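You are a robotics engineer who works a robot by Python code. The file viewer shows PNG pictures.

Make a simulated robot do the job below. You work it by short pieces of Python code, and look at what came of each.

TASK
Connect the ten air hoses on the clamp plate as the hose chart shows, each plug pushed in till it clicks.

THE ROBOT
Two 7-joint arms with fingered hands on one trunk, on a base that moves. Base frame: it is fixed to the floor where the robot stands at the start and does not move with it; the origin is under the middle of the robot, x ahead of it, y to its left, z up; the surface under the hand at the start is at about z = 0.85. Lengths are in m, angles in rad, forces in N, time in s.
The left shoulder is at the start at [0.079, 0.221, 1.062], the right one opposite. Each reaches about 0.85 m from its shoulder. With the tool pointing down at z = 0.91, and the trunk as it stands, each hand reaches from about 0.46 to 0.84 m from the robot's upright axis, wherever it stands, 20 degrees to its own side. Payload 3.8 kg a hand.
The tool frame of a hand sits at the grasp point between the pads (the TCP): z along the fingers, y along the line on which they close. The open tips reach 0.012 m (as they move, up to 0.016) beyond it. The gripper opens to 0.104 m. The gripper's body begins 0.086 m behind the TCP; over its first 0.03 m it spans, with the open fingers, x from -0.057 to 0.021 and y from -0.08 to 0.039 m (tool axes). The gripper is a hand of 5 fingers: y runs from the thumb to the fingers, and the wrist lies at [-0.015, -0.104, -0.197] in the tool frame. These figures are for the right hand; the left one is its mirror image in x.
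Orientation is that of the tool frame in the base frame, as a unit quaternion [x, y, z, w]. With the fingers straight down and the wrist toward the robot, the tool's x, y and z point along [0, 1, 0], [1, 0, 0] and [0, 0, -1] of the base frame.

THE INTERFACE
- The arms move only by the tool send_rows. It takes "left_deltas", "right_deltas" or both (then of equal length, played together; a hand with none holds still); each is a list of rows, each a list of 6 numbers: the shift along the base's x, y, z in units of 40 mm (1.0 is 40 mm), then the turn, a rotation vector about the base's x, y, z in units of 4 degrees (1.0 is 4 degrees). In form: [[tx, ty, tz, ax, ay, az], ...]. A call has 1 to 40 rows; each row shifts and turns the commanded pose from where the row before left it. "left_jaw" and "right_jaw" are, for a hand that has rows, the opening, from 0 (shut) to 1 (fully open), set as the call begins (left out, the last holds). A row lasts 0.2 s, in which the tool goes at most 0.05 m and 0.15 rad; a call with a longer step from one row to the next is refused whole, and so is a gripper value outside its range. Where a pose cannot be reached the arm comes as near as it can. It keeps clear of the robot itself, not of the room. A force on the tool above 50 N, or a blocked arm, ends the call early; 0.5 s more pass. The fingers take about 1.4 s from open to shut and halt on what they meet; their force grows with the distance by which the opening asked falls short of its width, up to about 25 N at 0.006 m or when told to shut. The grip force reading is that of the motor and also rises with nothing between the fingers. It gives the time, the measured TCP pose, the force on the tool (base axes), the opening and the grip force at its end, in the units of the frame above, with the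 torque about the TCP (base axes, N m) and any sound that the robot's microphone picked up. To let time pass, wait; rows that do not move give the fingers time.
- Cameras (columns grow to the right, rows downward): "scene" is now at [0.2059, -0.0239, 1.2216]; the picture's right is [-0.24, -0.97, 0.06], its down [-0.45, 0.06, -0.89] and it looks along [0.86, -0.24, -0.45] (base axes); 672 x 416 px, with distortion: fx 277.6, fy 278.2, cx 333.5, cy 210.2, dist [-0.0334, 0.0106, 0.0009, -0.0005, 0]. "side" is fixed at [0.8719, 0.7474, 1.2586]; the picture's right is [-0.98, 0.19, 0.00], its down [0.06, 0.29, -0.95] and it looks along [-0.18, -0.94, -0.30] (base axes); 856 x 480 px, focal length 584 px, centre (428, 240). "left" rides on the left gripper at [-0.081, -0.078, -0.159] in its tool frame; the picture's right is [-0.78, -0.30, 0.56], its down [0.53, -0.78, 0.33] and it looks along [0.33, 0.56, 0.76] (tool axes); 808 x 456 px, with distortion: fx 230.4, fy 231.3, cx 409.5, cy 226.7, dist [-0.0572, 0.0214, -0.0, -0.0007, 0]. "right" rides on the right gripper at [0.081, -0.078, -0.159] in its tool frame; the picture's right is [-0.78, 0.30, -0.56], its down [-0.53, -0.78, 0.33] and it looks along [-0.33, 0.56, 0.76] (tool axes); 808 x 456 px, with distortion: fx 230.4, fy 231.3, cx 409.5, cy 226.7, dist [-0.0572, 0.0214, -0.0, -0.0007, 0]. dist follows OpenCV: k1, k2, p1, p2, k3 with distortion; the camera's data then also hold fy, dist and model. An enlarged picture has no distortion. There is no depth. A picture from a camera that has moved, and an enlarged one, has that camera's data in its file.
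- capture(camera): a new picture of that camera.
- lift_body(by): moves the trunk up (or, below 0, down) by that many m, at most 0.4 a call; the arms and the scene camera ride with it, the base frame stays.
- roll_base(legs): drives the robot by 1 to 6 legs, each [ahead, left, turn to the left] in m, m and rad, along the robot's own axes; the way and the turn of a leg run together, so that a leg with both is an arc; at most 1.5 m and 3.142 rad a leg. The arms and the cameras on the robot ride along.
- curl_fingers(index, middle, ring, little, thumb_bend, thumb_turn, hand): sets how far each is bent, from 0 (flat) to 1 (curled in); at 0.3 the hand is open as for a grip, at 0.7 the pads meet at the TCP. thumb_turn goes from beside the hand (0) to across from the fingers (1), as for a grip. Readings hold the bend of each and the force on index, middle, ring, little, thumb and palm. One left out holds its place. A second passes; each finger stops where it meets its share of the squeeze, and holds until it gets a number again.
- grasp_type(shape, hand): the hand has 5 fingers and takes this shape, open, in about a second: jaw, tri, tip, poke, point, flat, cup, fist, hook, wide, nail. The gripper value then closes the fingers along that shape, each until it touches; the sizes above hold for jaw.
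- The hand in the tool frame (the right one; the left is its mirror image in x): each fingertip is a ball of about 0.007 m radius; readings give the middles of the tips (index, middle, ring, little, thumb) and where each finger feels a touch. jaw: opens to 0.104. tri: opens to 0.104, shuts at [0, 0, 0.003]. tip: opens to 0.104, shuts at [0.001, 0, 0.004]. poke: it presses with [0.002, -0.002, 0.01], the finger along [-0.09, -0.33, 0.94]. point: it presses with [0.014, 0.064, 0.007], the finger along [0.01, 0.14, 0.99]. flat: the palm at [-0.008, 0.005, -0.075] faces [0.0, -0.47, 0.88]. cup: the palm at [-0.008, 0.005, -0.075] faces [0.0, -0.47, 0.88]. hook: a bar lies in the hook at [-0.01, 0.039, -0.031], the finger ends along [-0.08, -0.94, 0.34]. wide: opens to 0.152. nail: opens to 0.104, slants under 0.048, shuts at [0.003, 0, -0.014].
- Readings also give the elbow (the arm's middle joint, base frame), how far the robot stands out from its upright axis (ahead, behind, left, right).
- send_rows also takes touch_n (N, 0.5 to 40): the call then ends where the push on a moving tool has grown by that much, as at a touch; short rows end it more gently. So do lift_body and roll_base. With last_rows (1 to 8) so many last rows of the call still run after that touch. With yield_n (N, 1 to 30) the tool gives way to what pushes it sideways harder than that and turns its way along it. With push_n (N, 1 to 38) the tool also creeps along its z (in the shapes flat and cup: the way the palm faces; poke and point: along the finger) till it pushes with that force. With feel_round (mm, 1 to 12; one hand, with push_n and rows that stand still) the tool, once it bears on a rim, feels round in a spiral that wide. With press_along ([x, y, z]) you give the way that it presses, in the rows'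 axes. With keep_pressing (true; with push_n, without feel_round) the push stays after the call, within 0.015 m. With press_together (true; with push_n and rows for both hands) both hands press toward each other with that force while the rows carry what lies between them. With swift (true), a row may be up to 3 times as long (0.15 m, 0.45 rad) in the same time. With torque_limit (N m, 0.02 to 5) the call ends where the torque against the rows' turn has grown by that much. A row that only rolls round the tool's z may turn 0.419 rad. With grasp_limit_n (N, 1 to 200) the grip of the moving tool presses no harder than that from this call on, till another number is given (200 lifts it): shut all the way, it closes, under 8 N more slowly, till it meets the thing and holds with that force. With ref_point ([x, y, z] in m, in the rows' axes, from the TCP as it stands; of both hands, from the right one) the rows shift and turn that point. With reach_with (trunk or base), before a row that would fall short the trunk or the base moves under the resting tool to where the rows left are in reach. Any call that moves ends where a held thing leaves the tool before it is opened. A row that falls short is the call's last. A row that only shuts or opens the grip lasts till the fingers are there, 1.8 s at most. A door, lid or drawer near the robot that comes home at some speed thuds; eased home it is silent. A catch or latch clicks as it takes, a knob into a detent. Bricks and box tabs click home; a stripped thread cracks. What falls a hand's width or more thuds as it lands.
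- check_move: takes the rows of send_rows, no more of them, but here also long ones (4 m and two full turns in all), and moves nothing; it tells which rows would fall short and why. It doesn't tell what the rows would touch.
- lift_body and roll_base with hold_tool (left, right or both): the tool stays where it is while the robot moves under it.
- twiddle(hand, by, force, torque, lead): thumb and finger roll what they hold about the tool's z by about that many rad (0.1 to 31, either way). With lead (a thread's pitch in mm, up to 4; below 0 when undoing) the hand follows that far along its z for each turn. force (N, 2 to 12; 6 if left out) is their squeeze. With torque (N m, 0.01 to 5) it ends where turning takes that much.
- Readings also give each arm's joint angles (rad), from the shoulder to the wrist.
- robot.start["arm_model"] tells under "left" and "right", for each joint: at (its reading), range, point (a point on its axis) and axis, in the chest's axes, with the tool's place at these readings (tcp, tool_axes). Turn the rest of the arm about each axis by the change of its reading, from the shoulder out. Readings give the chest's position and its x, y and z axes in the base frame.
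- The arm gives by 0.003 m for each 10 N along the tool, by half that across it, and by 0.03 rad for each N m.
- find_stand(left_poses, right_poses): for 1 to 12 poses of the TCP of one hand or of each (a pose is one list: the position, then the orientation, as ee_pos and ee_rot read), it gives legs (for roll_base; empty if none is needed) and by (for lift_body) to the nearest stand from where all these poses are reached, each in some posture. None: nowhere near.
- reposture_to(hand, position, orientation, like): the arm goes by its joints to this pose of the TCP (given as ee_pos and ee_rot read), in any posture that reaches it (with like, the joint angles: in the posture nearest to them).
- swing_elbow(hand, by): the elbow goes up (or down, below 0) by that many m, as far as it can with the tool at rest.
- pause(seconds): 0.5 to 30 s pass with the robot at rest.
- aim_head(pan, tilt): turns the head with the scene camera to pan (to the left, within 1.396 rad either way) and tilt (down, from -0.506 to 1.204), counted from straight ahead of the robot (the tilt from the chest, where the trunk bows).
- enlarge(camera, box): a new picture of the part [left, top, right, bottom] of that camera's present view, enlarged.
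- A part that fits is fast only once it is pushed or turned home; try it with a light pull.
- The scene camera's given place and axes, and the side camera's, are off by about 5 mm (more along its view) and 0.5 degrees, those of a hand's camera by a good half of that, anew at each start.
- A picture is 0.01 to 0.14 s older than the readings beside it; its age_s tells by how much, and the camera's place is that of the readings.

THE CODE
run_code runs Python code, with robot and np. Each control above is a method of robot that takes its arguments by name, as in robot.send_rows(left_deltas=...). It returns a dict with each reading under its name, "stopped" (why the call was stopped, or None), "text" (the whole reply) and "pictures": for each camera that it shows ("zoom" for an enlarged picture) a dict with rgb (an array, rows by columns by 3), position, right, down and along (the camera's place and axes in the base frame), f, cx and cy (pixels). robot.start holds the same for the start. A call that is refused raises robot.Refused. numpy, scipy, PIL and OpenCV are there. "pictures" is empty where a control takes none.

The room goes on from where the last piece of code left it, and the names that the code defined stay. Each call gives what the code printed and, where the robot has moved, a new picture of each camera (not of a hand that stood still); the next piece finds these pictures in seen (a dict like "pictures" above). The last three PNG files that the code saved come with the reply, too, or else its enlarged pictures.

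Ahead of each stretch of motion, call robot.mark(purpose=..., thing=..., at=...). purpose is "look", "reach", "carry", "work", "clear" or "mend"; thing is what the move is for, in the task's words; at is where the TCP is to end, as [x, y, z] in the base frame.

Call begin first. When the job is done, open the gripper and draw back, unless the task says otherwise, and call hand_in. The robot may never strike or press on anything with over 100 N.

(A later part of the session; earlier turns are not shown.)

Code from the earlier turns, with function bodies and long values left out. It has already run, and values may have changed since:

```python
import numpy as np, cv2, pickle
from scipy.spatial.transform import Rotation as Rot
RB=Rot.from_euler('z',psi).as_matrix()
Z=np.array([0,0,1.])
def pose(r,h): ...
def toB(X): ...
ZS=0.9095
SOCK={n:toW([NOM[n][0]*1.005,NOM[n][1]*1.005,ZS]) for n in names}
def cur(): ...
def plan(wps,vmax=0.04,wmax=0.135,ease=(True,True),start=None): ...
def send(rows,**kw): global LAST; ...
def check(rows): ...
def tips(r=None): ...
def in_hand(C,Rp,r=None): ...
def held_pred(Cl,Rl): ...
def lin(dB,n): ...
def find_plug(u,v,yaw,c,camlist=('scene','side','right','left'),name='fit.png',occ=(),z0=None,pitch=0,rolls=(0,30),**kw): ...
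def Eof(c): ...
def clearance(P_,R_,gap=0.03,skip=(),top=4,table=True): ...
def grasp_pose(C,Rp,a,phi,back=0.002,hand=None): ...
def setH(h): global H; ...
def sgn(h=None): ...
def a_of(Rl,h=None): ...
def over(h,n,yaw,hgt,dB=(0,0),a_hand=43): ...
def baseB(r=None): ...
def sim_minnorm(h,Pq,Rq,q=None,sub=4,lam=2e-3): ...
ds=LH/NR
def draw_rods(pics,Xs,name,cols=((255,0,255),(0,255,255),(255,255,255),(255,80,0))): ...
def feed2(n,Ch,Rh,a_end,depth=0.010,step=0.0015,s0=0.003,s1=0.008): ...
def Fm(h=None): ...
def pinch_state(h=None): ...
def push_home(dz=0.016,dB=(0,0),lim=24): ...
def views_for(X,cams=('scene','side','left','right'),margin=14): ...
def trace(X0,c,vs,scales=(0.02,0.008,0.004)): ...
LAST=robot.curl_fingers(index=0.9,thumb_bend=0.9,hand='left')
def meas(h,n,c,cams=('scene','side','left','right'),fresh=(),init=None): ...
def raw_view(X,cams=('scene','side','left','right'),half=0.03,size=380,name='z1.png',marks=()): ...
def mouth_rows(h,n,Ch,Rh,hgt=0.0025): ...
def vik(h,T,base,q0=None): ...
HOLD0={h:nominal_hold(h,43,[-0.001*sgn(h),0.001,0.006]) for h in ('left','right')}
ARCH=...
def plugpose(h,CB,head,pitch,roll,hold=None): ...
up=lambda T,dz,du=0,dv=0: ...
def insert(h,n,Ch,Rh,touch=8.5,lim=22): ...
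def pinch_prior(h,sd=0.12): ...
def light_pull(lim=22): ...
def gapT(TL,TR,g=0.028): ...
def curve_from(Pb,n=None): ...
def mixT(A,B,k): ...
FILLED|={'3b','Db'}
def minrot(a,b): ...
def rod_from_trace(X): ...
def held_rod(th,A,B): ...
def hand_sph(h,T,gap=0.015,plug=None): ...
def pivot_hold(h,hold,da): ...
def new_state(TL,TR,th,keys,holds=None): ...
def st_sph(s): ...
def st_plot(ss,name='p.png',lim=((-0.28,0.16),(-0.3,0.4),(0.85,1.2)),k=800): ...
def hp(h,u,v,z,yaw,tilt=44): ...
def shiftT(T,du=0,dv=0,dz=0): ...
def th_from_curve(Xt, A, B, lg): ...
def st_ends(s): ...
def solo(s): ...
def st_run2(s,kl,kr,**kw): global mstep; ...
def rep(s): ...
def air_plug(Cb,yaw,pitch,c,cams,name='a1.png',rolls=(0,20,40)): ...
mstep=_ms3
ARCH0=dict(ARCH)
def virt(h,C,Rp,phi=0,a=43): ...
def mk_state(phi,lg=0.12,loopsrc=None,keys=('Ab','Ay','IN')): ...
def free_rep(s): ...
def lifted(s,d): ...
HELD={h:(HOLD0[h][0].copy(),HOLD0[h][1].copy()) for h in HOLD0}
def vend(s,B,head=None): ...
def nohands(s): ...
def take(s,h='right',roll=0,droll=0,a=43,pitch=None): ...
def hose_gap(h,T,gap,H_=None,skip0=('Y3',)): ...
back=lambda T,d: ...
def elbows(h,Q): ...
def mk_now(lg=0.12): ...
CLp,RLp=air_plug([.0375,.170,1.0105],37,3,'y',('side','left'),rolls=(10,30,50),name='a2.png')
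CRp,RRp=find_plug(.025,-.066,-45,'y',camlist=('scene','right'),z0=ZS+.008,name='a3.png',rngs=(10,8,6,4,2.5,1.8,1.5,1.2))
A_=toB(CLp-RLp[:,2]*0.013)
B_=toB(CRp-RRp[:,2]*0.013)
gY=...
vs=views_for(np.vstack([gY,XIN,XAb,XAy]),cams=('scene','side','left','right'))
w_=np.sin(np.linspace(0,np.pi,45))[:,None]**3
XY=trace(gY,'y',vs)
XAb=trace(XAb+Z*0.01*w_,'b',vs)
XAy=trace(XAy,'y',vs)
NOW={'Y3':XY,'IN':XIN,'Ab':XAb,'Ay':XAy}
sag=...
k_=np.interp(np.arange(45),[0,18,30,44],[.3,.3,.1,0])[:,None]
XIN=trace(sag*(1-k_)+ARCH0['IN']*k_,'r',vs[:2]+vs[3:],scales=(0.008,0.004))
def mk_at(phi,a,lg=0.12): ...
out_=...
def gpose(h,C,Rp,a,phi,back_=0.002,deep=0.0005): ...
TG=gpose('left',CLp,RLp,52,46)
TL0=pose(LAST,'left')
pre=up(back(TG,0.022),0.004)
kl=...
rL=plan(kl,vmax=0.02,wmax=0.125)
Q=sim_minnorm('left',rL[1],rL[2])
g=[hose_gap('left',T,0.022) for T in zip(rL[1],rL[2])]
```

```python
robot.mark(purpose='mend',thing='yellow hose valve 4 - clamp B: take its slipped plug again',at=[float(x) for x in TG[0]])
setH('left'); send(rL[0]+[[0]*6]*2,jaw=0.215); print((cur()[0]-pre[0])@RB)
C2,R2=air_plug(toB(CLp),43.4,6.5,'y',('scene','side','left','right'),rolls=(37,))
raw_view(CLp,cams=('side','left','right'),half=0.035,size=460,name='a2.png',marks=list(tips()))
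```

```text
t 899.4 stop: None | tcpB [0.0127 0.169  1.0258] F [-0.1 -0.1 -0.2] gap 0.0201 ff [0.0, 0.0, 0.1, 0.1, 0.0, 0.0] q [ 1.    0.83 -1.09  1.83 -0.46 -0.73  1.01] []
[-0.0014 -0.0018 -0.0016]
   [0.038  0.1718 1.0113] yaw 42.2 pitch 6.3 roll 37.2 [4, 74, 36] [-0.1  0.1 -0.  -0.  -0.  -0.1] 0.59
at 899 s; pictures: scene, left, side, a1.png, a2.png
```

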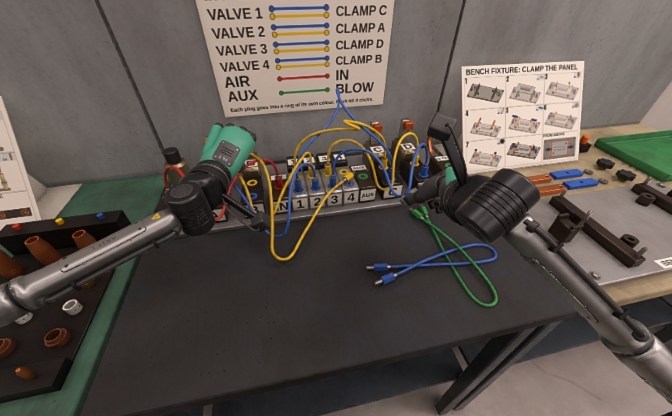

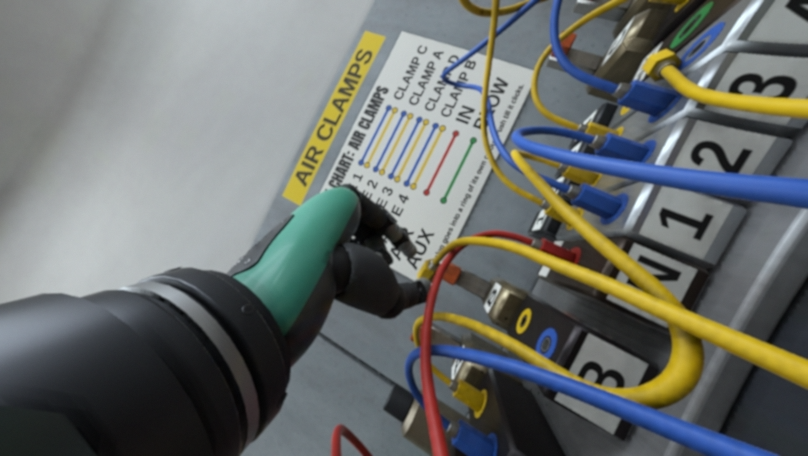

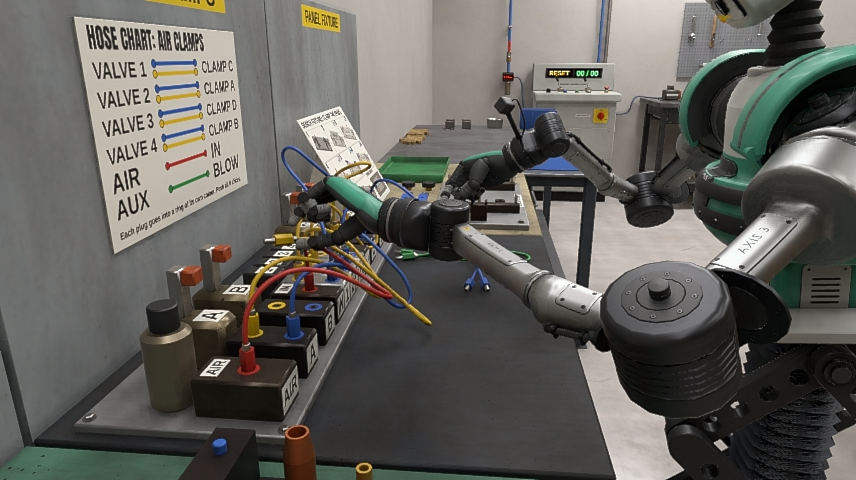

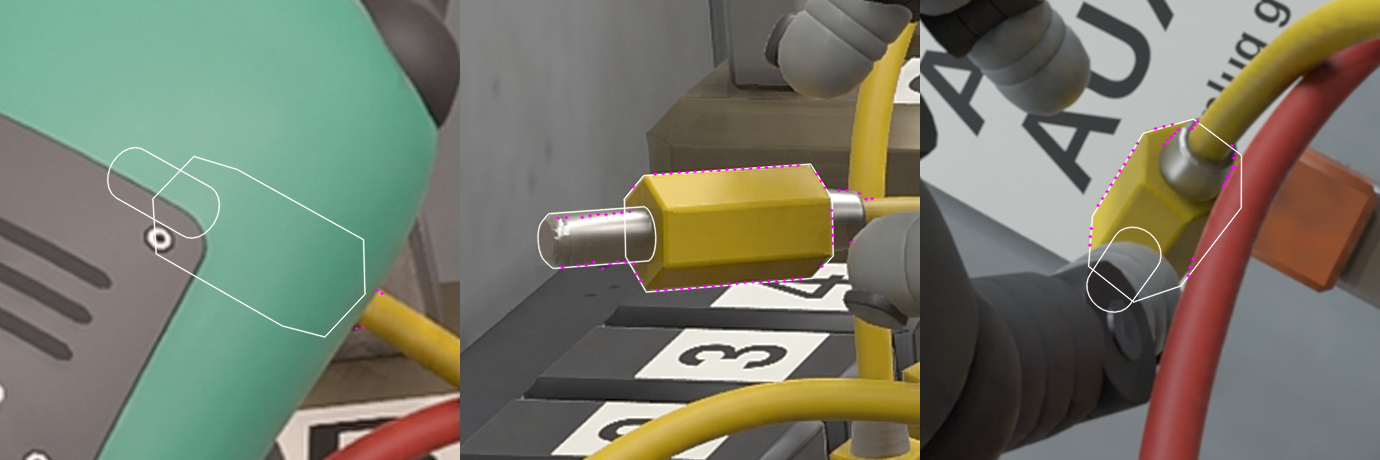

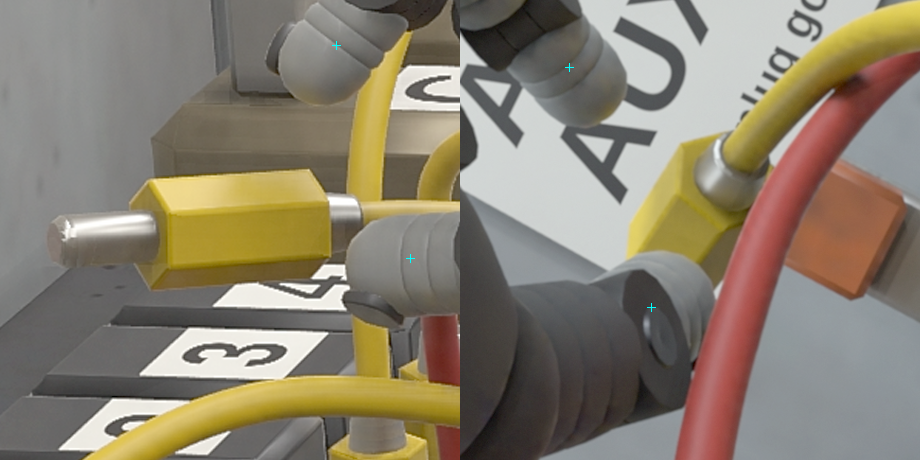

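```python
Cg=0.7*C2+0.3*CLp; TG=gpose('left',Cg,R2,52,47,deep=0.0002)
setH('left'); Pc,Rc=cur(); err=Pc-pre[0]; rows=plan([TG],vmax=0.007,start=(Pc-0.5*err,Rc))[0]; send(rows+[[0]*6]*2,jaw=0.245)
print((cur()[0]-TG[0])@RB)
def centring(h,C,Rp):
    setH(h); P_,R_=cur(); g=tips().mean(0); d=Rp[:,2]; n=R_[:,2]-d*(R_[:,2]@d); n/=np.linalg.norm(n); print('  plug centre from the tips (mm): outward %.1f along pin %.1f across %.1f'%(1000*(C-g)@n,1000*(C-g)@d,1000*(C-g)@R_[:,1])); return (C-g)@n,(C-g)@d,(C-g)@R_[:,1],n
C3,R3=air_plug(toB(Cg),42.5,6.5,'y',('side','left'),rolls=(37,)); centring('left',C3,R3)
raw_view(Cg,cams=('side','left'),half=0.03,size=520,name='a2.png',marks=list(tips())+[tips().mean(0)])
```

```text
t 901.2 stop: None | tcpB [0.0346 0.1723 1.0133] F [-0.1  0.3 -0. ] gap 0.0232 ff [0.0, 0.0, 0.0, 0.0, 0.1, 0.1] q [ 0.98  0.8  -1.07  1.72 -0.53 -0.62  1.07] []
[0.0011 0.0013 0.0004]
   [0.0385 0.1701 1.0121] yaw 41.8 pitch 6.2 roll 37.0 [75, 33] [-0.2  1.2 -0.9 -0.9] 0.71
  plug centre from the tips (mm): outward 1.3 along pin -0.7 across 2.8
at 901 s; pictures: scene, left, side, a1.png, a2.png
```

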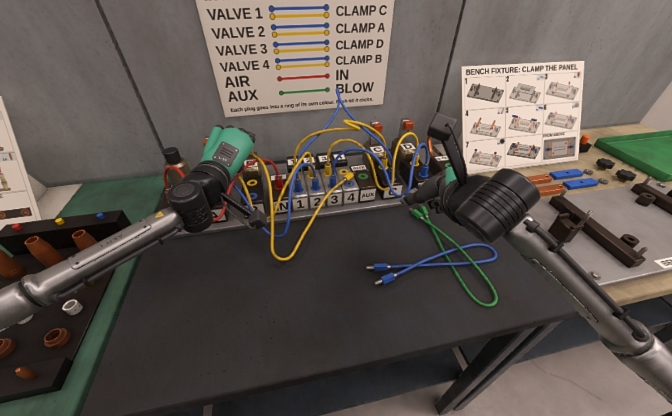

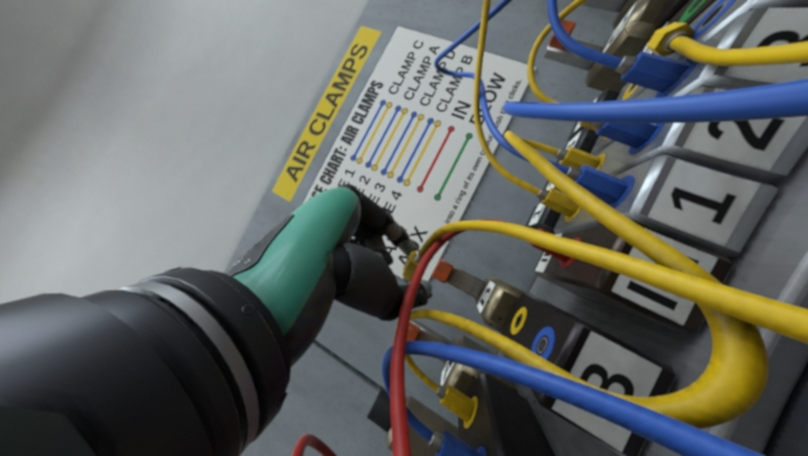

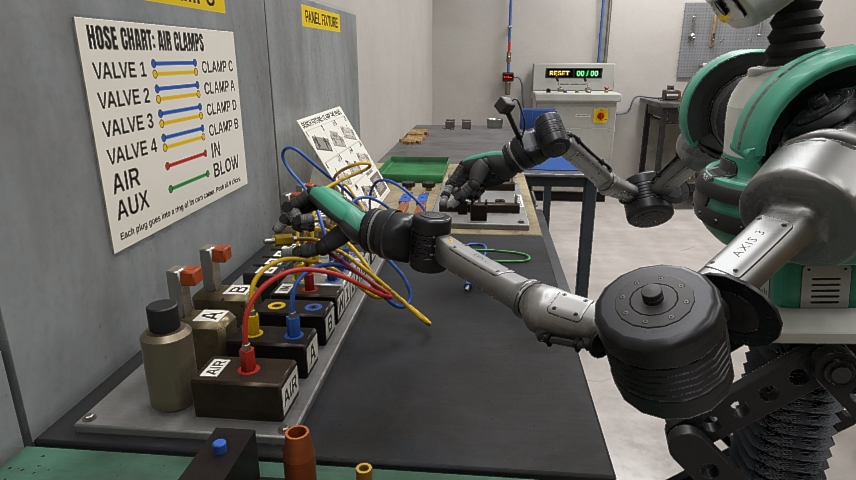

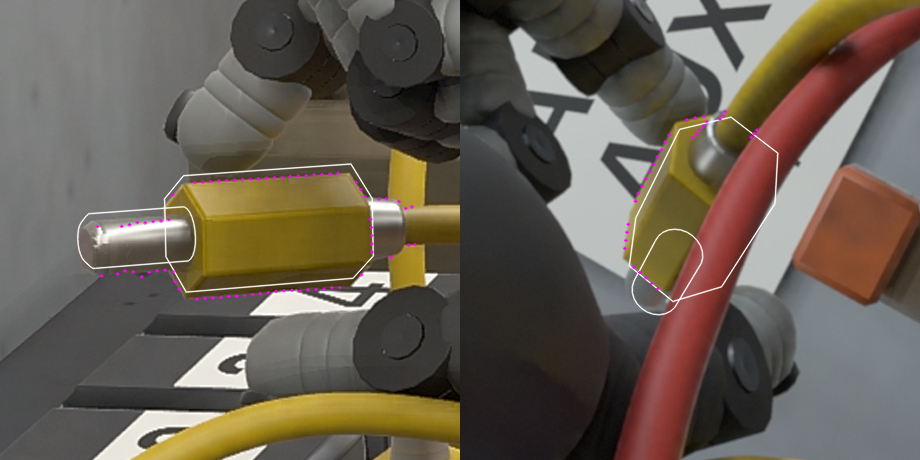

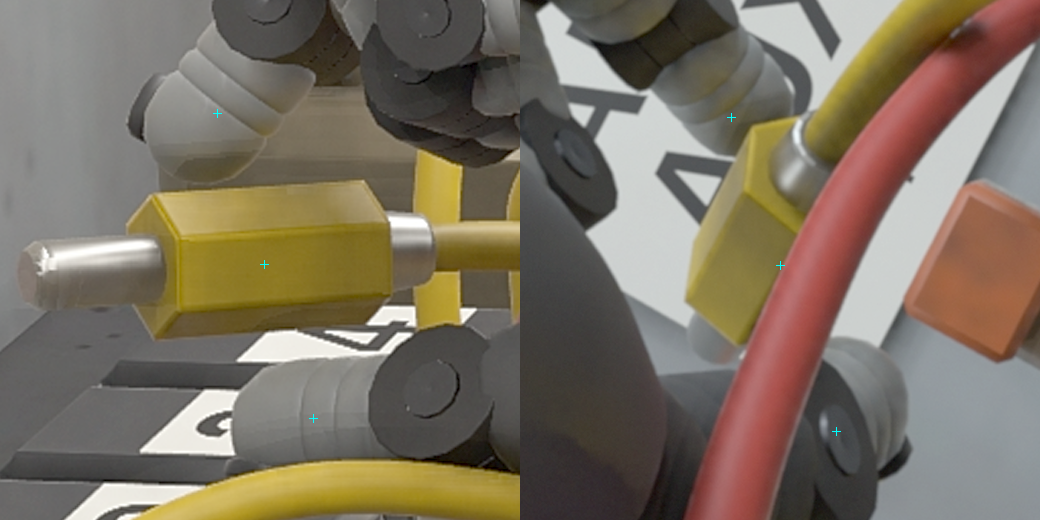

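```python
o_,al_,ac_,n_=centring('left',C3,R3); P_,R_=cur(); d=n_*0.0005-R3[:,2]*0.0025+R_[:,1]*0.0024
send(lin(d@RB,1)+[[0]*6]*2); send([[0]*6]*6,jaw=0.0,grasp_limit_n=10); pinch_state(); print(LAST['left_touch'])
C4,R4=air_plug(toB(C3),42,6.5,'y',('side','left'),rolls=(37,43)); centring('left',C4,R4)
HELD['left']=in_hand(C4,R4); print(HELD['left'][0].round(4),HELD['left'][1][:,2].round(3),a_of(HELD['left'][1],'left'))
raw_view(Cg,cams=('side','left'),half=0.03,size=520,name='a2.png',marks=list(tips())+[tips().mean(0)])
```

```text
plug centre from the tips (mm): outward 1.3 along pin -0.7 across 2.8
t 901.9 stop: None | tcpB [0.0349 0.168  1.0152] F [0.1 0.1 0. ] gap 0.0232 ff [0.0, 0.0, 0.0, 0.0, 0.0, 0.0] q [ 0.99  0.79 -1.07  1.72 -0.52 -0.63  1.06] []
t 904.2 stop: None | tcpB [0.0349 0.168  1.0153] F [0.  0.1 0. ] gap 0.0095 ff [9.1, 0.1, 0.0, 0.1, 8.9, 0.0] q [ 0.99  0.79 -1.07  1.72 -0.52 -0.63  1.06] []
   left pinch: tips dx -0.0005 dy 0.0243 dz 0.0009 force 9.1 8.9
[[-0.0007, 0.0071, 0.0038], None, None, None, [-0.0004, -0.0084, 0.0027]]
   [0.038  0.1708 1.013 ] yaw 40.5 pitch 7.5 roll 46.0 [59, 27] [-0.   0.4 -0.3 -0.2] 0.52
   [0.038  0.1708 1.013 ] yaw 40.6 pitch 7.5 roll 45.8 [59, 27] [-0.   0.4 -0.3 -0.2] 0.52
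  plug centre from the tips (mm): outward -1.0 along pin 2.2 across -1.4
[ 0.0019 -0.002   0.0038] [0.782 0.03  0.622] 51.49594765520067
at 904 s; pictures: scene, left, side, a1.png, a2.png
```

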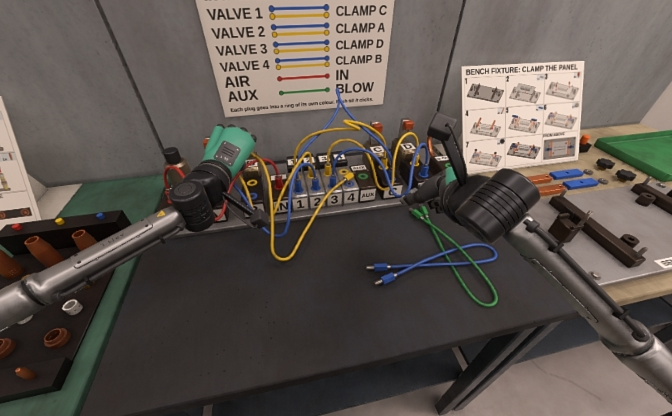

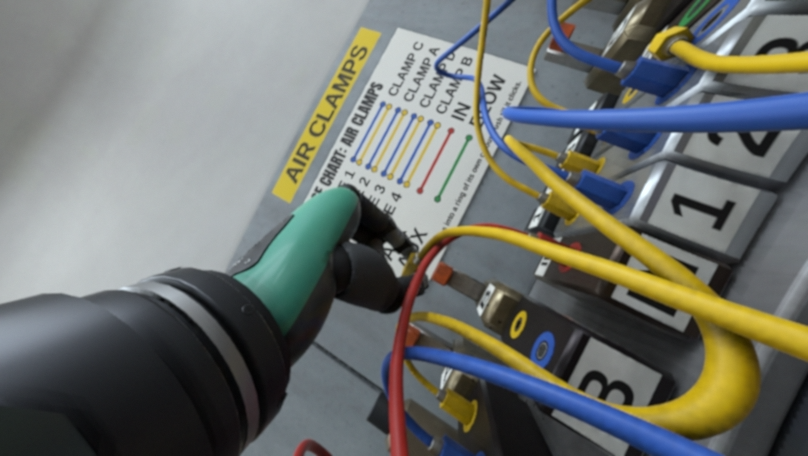

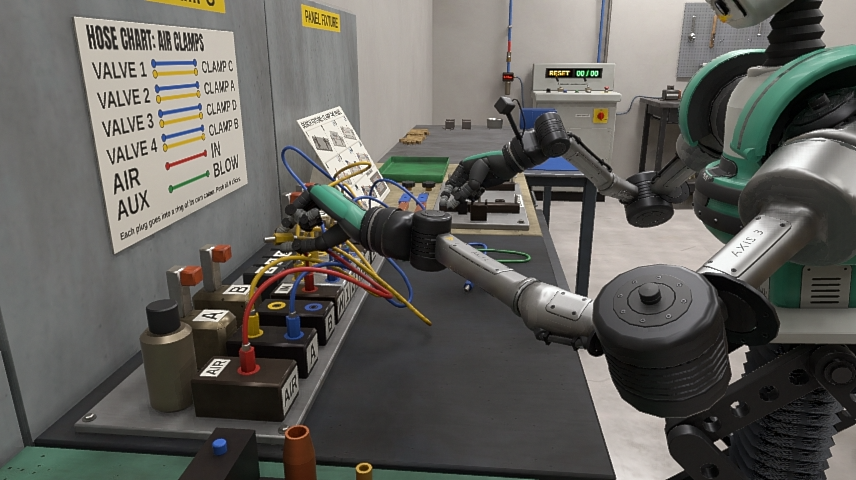

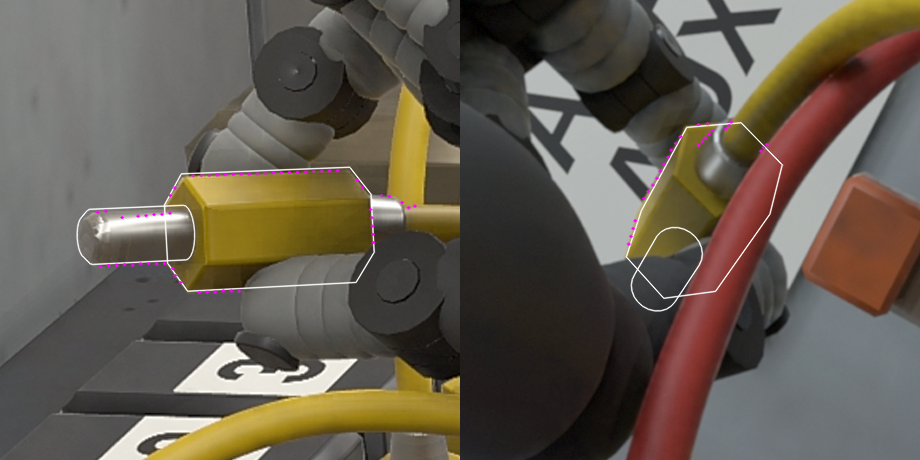

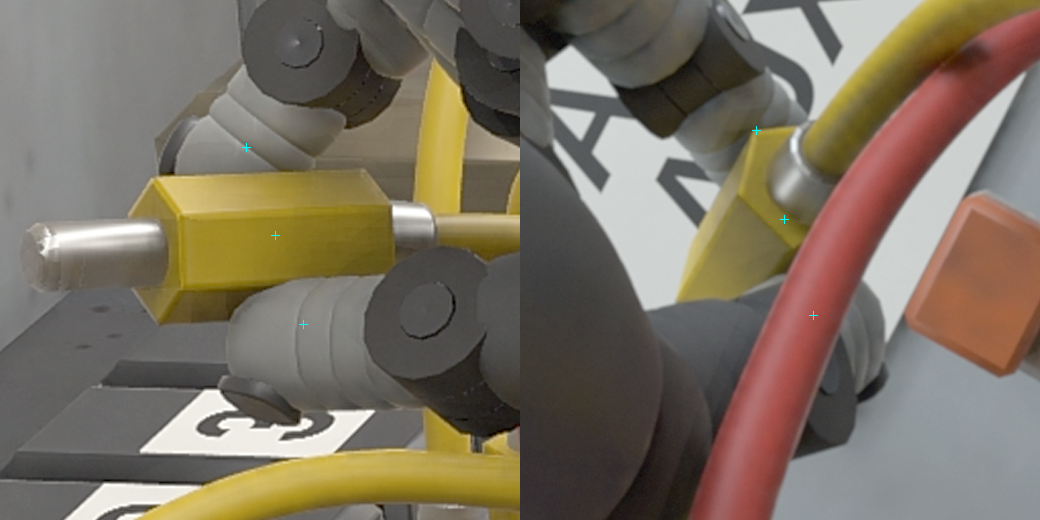

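```python
HELD['left']=(HELD['left'][0]*[1,0,1]+[0,-0.0006,0],pivot_hold('left',HOLD0['left'],8.5)[1])
hl=HELD['left']; P=lambda B,h_,p_,r_:plugpose('left',B,h_,p_,r_,hl)
hl2=pivot_hold('left',hl,-4.5); HELD['left']=hl2; Tv=over('left','By',-83,0.012,a_hand=47); HELD['left']=hl
keys=[P([.032,.172,1.042],48,0,62),P([.037,.17,1.052],65,42,84),hp('left',.052,.17,1.025,-83,47),Tv]
setH('left'); rL=plan(keys,vmax=0.022,wmax=0.13); Q=sim_minnorm('left',rL[1],rL[2]); print(len(rL[0]),Q[::3].round(2)); check(rL[0])
print(min(gapT(T,pose(LAST,'right'),0.015) for T in zip(rL[1],rL[2])),[hose_gap('left',T,0.015,{k:ARCH[k] for k in ('1b','1y')}) for T in list(zip(rL[1],rL[2]))[4::5]])
```

```text
22 [[ 0.96  0.78 -1.04  1.73 -0.58 -0.65  1.11]
 [ 0.83  0.65 -0.91  1.73 -0.83 -0.82  1.39]
 [ 0.8   0.47 -0.82  1.68 -0.85 -1.06  1.53]
 [ 0.81  0.28 -0.73  1.59 -0.87 -1.26  1.68]
 [ 0.87  0.09 -0.61  1.47 -0.82 -1.44  1.79]
 [ 0.95 -0.06 -0.46  1.32 -0.75 -1.57  1.94]
 [ 0.96 -0.12 -0.36  1.21 -0.71 -1.59  2.08]
 [ 0.9  -0.11 -0.37  1.17 -0.72 -1.52  2.15]]
22 rows: every row is in reach
left fingertips at the last pose, as now bent (base frame): [[0.947, -0.057, 0.952], [0.895, -0.05, 0.987], [0.878, -0.045, 0.979], [0.867, -0.042, 0.974], [0.937, -0.079, 0.952]]
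(0.16, 'wristE', 'camE') [{'1b': (109, 'Lth'), '1y': (117, 'Lth')}, {'1b': (102, 'Lth'), '1y': (86, 'Lcam')}, {'1b': (97, 'Lth'), '1y': (99, 'Lth')}, {'1b': (80, 'Lth'), '1y': (80, 'Lth')}]
at 904 s; pictures: scene, side
```

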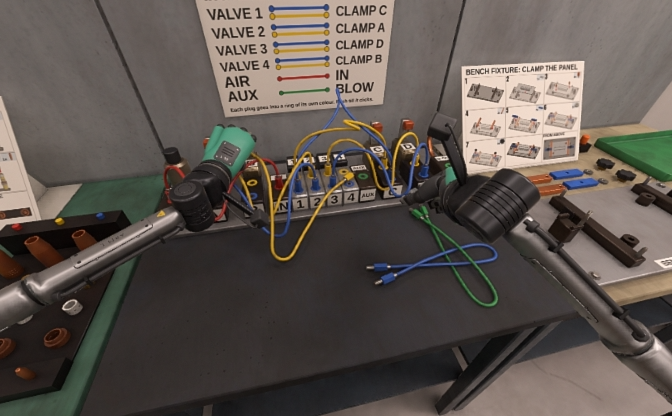

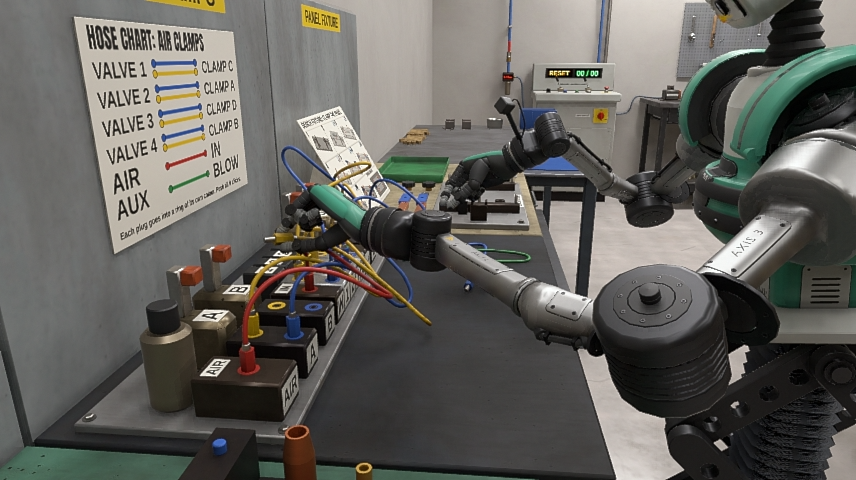

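```python
robot.mark(purpose='carry',thing='yellow hose plug to clamp B',at=[float(x) for x in Tv[0]])
Eof('right'); Eof('left')
setH('left'); send(rL[0]+[[0]*6],jaw=0.0,grasp_limit_n=10); pinch_state(); HELD['left']=hl2
if not LAST['stopped']:
    Ch,Rh,off=meas('left','By','y',cams=('side','right','left'))
    tilt=np.degrees(np.arccos(-Rh[2,2])); pr=pinch_prior('left')(Ch,Rh); print('prior',pr.round(1))
    if np.linalg.norm(off[:2])<0.007 and 0.007<off[2]<0.018 and tilt<13 and np.abs(pr).max()<2:
        off2=insert('left','By',Ch,Rh,lim=10)
raw_view(SOCK['By']+Z*0.015,cams=('scene','side','left','right'),half=0.035,size=400,name='a2.png',marks=[SOCK['By']])
```

```text
t 909.0 stop: None | tcpB [0.0539 0.1743 0.9552] F [-1.3 -0.1  1.7] gap 0.0109 ff [10.5, 0.0, 0.0, 0.0, 10.8, 0.1] q [ 0.95  0.01 -0.55  1.18 -0.53 -1.59  2.24] []
   left pinch: tips dx -0.0035 dy 0.0245 dz -0.0009 force 10.5 10.8
held: Cl [ 0.0041 -0.0012  0.0035] a -35.2 side 8.0 axisB [ 0.22    0.1151 -0.9687] tipB [0.0597 0.1764 0.9227] grip at -0.0023 [35, 58, 31] [-0.2 -0.1 -0.  -0.2 -0.8  0. ] 0.63
  off [0.0047 0.0044 0.0119] tilt 14.4
prior [-1.8  0.4  1.2]
at 913 s; pictures: scene, left, side, left.png, a2.png
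```

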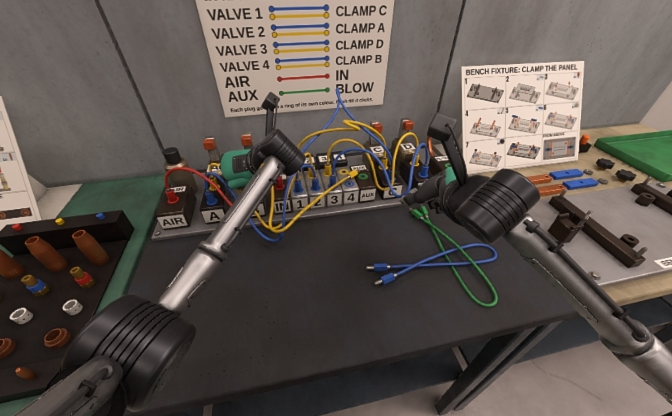

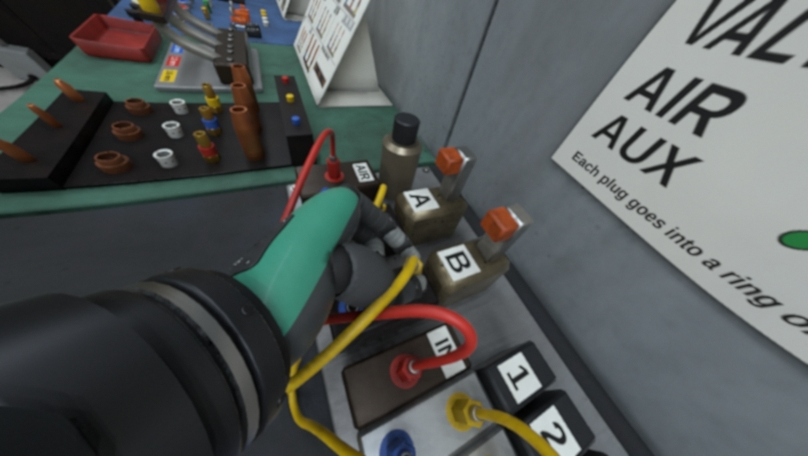

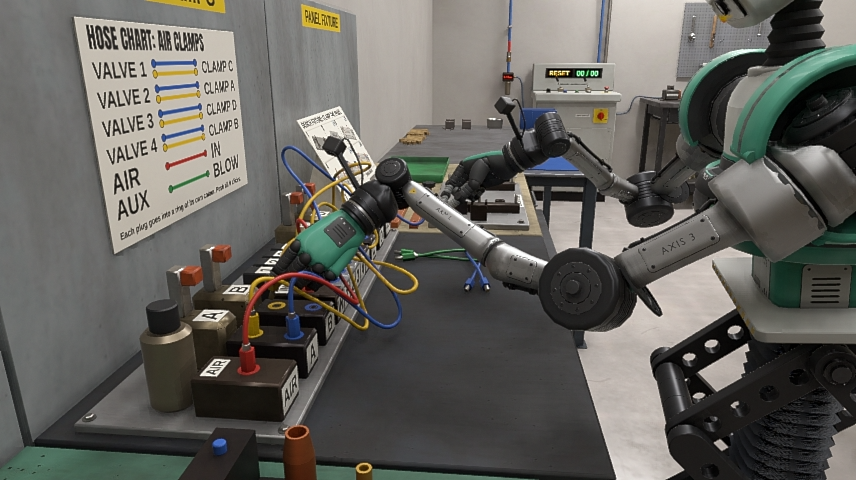

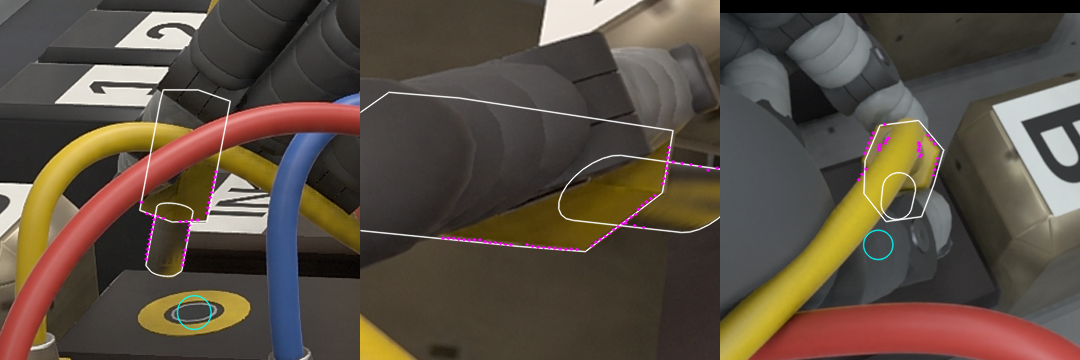

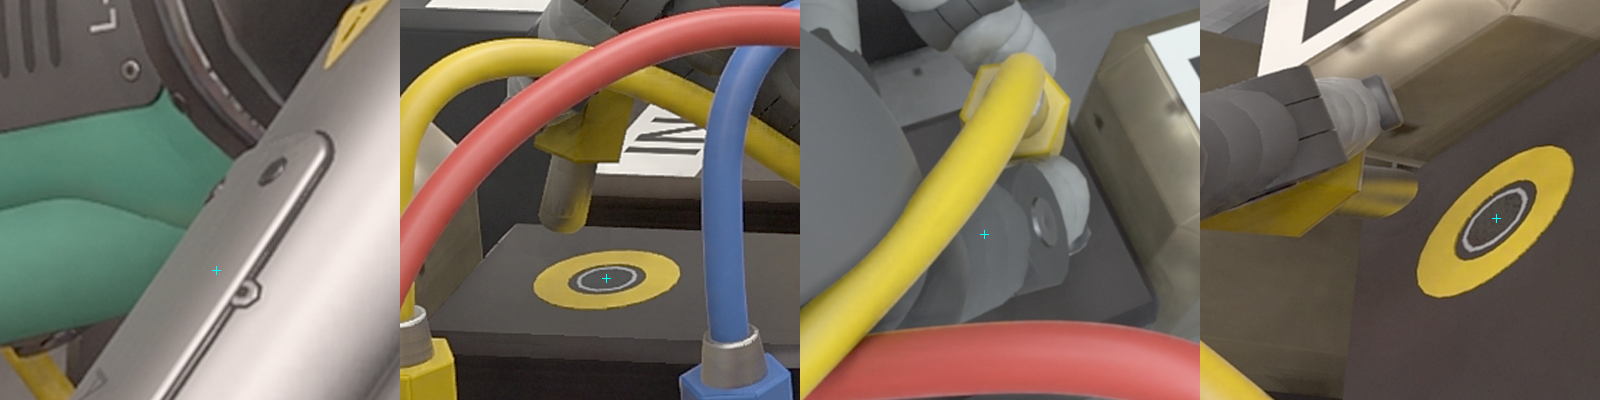

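```python
def straighten(h,n,Ch,Rh,k=0.7,hgt=0.006):
    setH(h); P_,R_=cur(); tip=Ch+Rh[:,2]*0.028; rv=Rot.from_matrix(minrot(Rh[:,2],-Z)).as_rotvec()*k; Q=Rot.from_rotvec(rv).as_matrix()
    return SOCK[n]+Z*hgt+Q@(P_-tip),Q@R_
def insert2(h,n,Ch,Rh,lim=10,touch=8.5):
    setH(h); HELD[h]=in_hand(Ch,Rh)
    send(mouth_rows(h,n,Ch,Rh)+[[0]*6],jaw=0.0,grasp_limit_n=lim,touch_n=4)
    Ch,Rh=held_pred(*HELD[h]); print('  mouth off',((Ch+Rh[:,2]*0.028-SOCK[n])@RB).round(4)); Rc=cur()[1]; a0=np.degrees(np.arctan2(sgn()*Rc[2,0],-Rc[2,2]))
    rows,Ps=feed2(n,Ch,Rh,a0); r=send(rows+[[0]*6]*2,touch_n=touch,jaw=0.0,grasp_limit_n=lim); pinch_state()
    print('  short of plan by',((cur()[0]-Ps[-1])@RB).round(4))
Ts=straighten('left','By',Ch,Rh,0.7,0.007); print(clearance(*Ts,0.015,top=2))
setH('left'); send(plan([Ts],vmax=0.006,wmax=0.07)[0]+[[0]*6],jaw=0.0,grasp_limit_n=10); pinch_state()
if not LAST['stopped']:
    Ch,Rh,off=meas('left','By','y',cams=('side','right'))
    tilt=np.degrees(np.arccos(-Rh[2,2])); pr=pinch_prior('left')(Ch,Rh); print('prior',pr.round(1))
    if np.linalg.norm(off[:2])<0.006 and 0.003<off[2]<0.012 and tilt<15 and np.abs(pr).max()<2.8: insert2('left','By',Ch,Rh)
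raw_view(SOCK['By']+Z*0.012,cams=('side','left','right'),half=0.03,size=460,name='a2.png',marks=[SOCK['By']])
```

```text
[(0.0241, 'bodyB', 'idxT'), (0.0283, 'B', 'idxT')]
t 917.3 stop: None | tcpB [0.0528 0.1716 0.9514] F [0.  0.  1.1] gap 0.0109 ff [10.4, 0.0, 0.1, 0.0, 10.7, 0.0] q [ 1.02 -0.03 -0.46  1.09 -0.43 -1.64  2.15] []
   left pinch: tips dx -0.0035 dy 0.0245 dz -0.0009 force 10.4 10.7
held: Cl [ 0.0029 -0.0001  0.0055] a -31.9 side 8.1 axisB [ 0.1223  0.0306 -0.992 ] tipB [0.0574 0.1716 0.9176] grip at -0.0034 [35, 94] [ 0.  -0.  -0.   0.1] 0.49
  off [ 0.0024 -0.0004  0.0068] tilt 7.2
prior [-0.3 -0.6  1.2]
t 918.6 stop: None | tcpB [0.0494 0.1721 0.9461] F [-1.   0.1  1.1] gap 0.0109 ff [10.3, 0.1, 0.0, 0.0, 10.6, 0.0] q [ 1.01 -0.03 -0.46  1.11 -0.43 -1.64  2.16] []
  mouth off [-0.0011  0.0002  0.0015]
hand tilt 38.8 -> 38.8 [(0.0192, 'B', 'idxT'), (0.0165, 'B', 'idxT'), (0.0137, 'B', 'idxT')] seated [(0.0062, 'B', 'idxT')]
t 920.8 stop: None | tcpB [0.0533 0.1724 0.9383] F [-3.2 -1.3  5.5] gap 0.0116 ff [9.9, 0.0, 0.0, 0.0, 12.1, 0.0] q [ 1.01 -0.04 -0.46  1.06 -0.44 -1.61  2.17] []
   left pinch: tips dx -0.0022 dy 0.0242 dz 0.0006 force 9.9 12.1
  short of plan by [-0.001  -0.0006  0.0035]
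at 921 s; pictures: scene, left, side, left.png, a2.png
```

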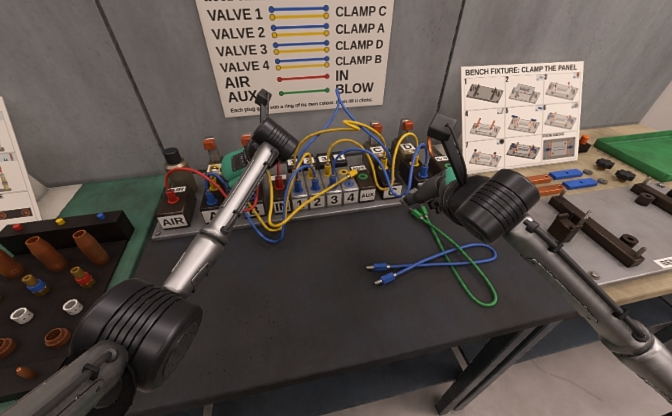

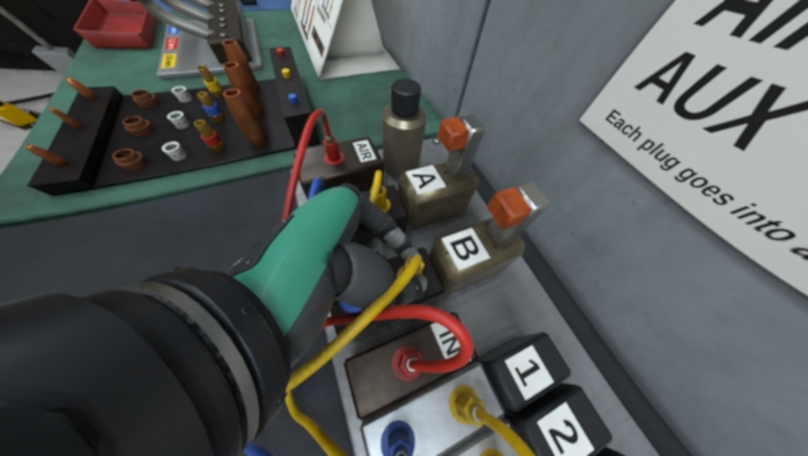

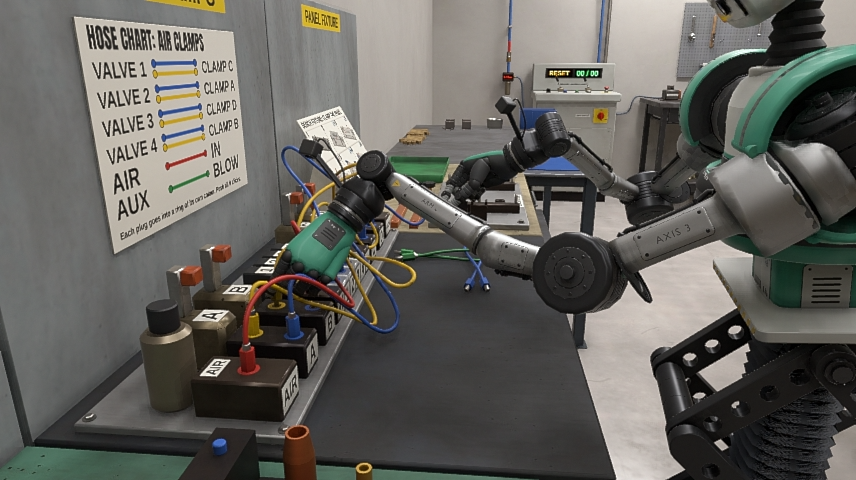

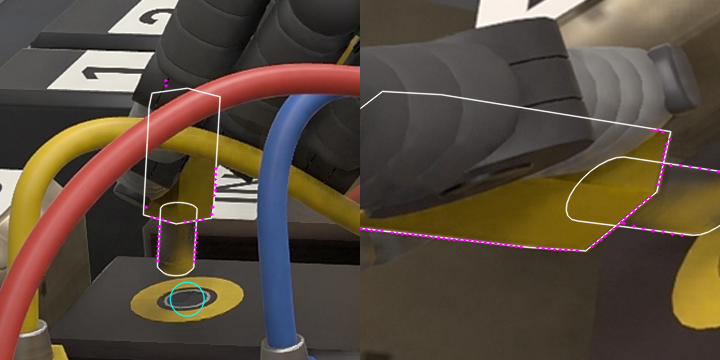

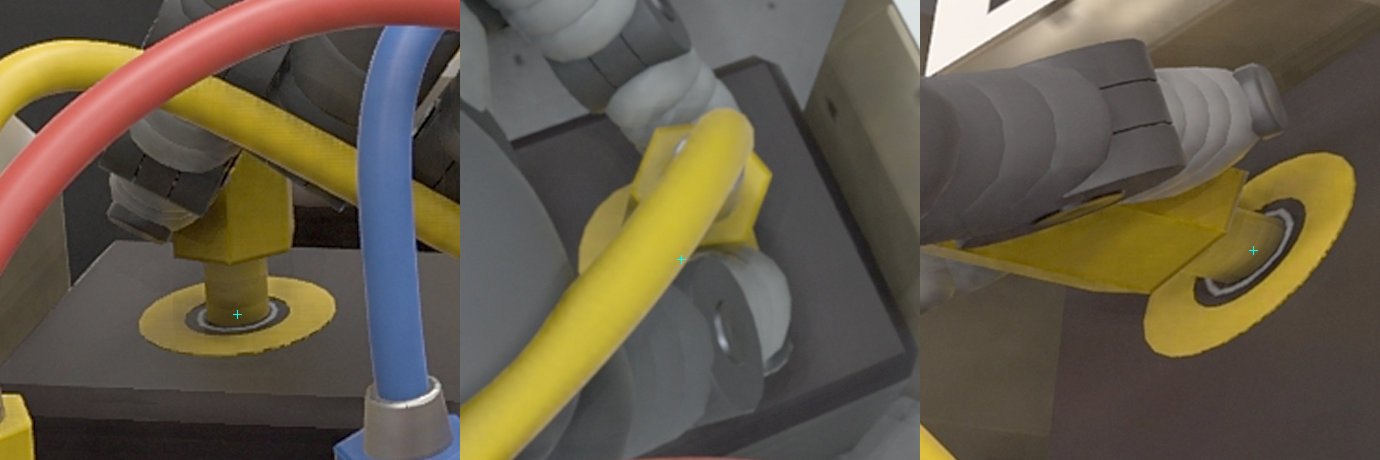

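```python
robot.mark(purpose='work',thing='yellow hose plug into clamp B till it clicks',at=[float(x) for x in cur()[0]-Z*0.009])
setH('left'); ok=push_home(dz=0.016,lim=22); print(ok,Fm().round(1))
raw_view(SOCK['By']+Z*0.012,cams=('side','right'),half=0.03,size=460,name='a2.png',marks=[SOCK['By']])
```

```text
t 922.8 stop: None | tcpB [0.054  0.1729 0.9278] F [-0.7  1.6 14.2] gap 0.0085 ff [25.1, 0.0, 0.0, 0.1, 24.2, 0.0] q [ 0.99 -0.03 -0.46  1.06 -0.44 -1.58  2.19] ['heard: snap']
   left pinch: tips dx -0.0014 dy 0.0229 dz -0.0002 force 25.1 24.2
True [-0.7  1.6 14.2]
at 923 s; pictures: scene, left, side, a2.png
```

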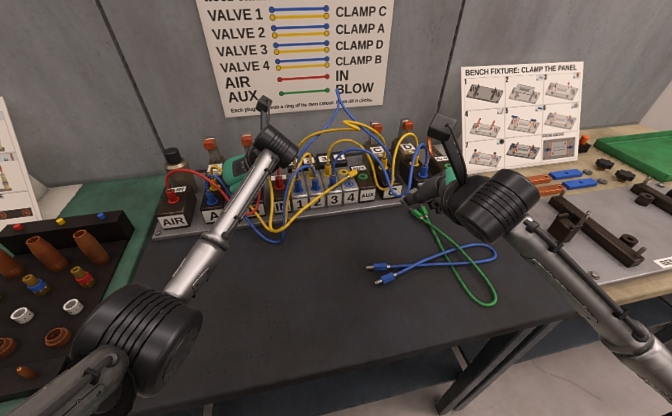

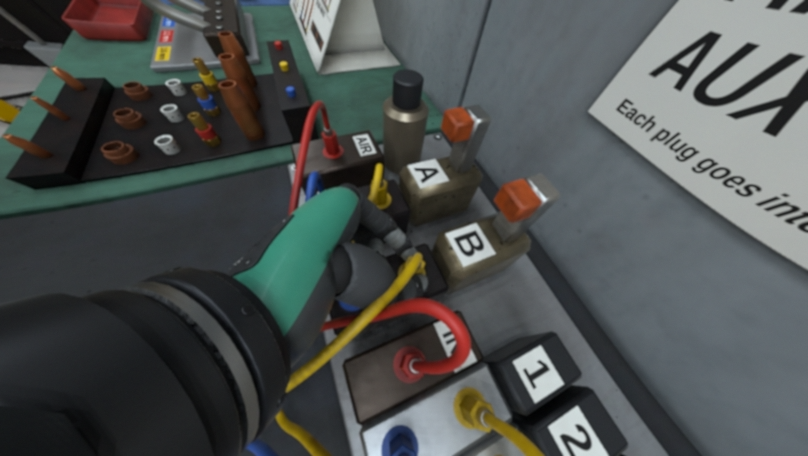

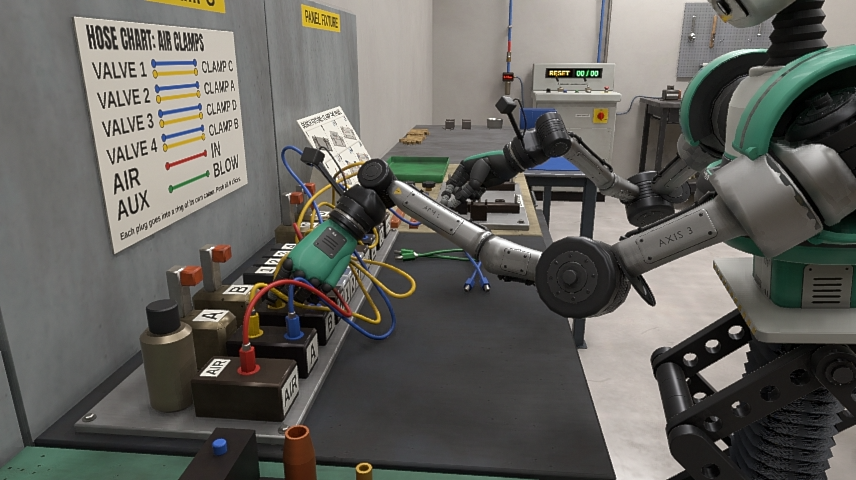

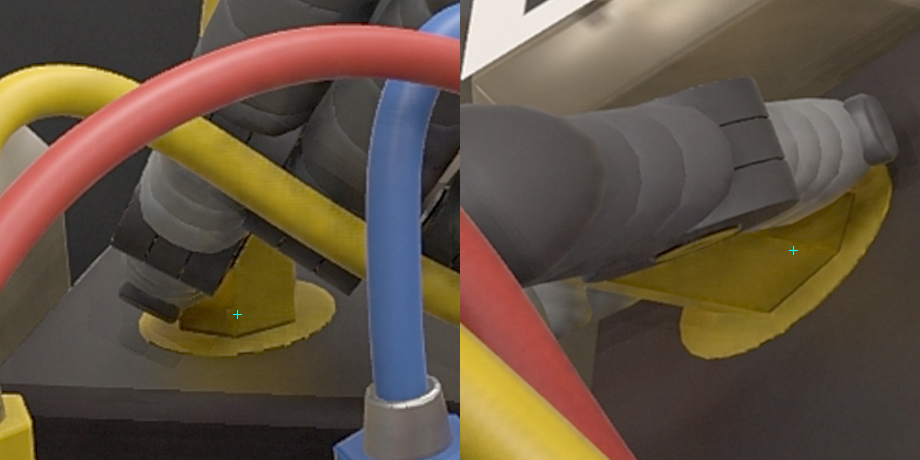

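```python
setH('left'); ok=light_pull(); print(ok)
if ok:
    FILLED.add('By') if isinstance(FILLED,set) else FILLED.append('By')
    T=cur(); Tend=hp('left',-.02,.185,1.085,-80,42)
    robot.mark(purpose='clear',thing='yellow hose plug in clamp B',at=[float(x) for x in Tend[0]])
    send([[0]*6]*2,jaw=0.22)
    T=cur(); rows=plan([shiftT(T,-.008,0,.025),shiftT(T,-.014,0.002,.06)],vmax=0.008,ease=(True,False))[0]; send(rows,touch_n=7)
```

```text
t 924.1 stop: None | tcpB [0.0536 0.1721 0.9295] F [-2.6 -0.5 -6.5] gap 0.008 ff [18.3, 0.0, 0.0, 0.1, 21.0, 0.0] q [ 1.   -0.04 -0.46  1.06 -0.44 -1.6   2.17] []
  pull [-2.6 -0.5 -6.5]
True
t 926.5 stop: None | tcpB [0.0541 0.1724 0.9299] F [ 0.   0.3 -1.2] gap 0.0248 ff [0.1, 0.0, 0.0, 0.0, 0.0, 0.0] q [ 1.   -0.04 -0.46  1.06 -0.44 -1.61  2.17] []
t 929.6 stop: None | tcpB [0.0393 0.175  0.9916] F [ 0.3  0.2 -0.8] gap 0.0254 ff [0.1, 0.0, 0.1, 0.1, 0.0, 0.1] q [ 1.03 -0.03 -0.43  1.22 -0.44 -1.74  2.07] []
at 930 s; pictures: scene, left, side
```

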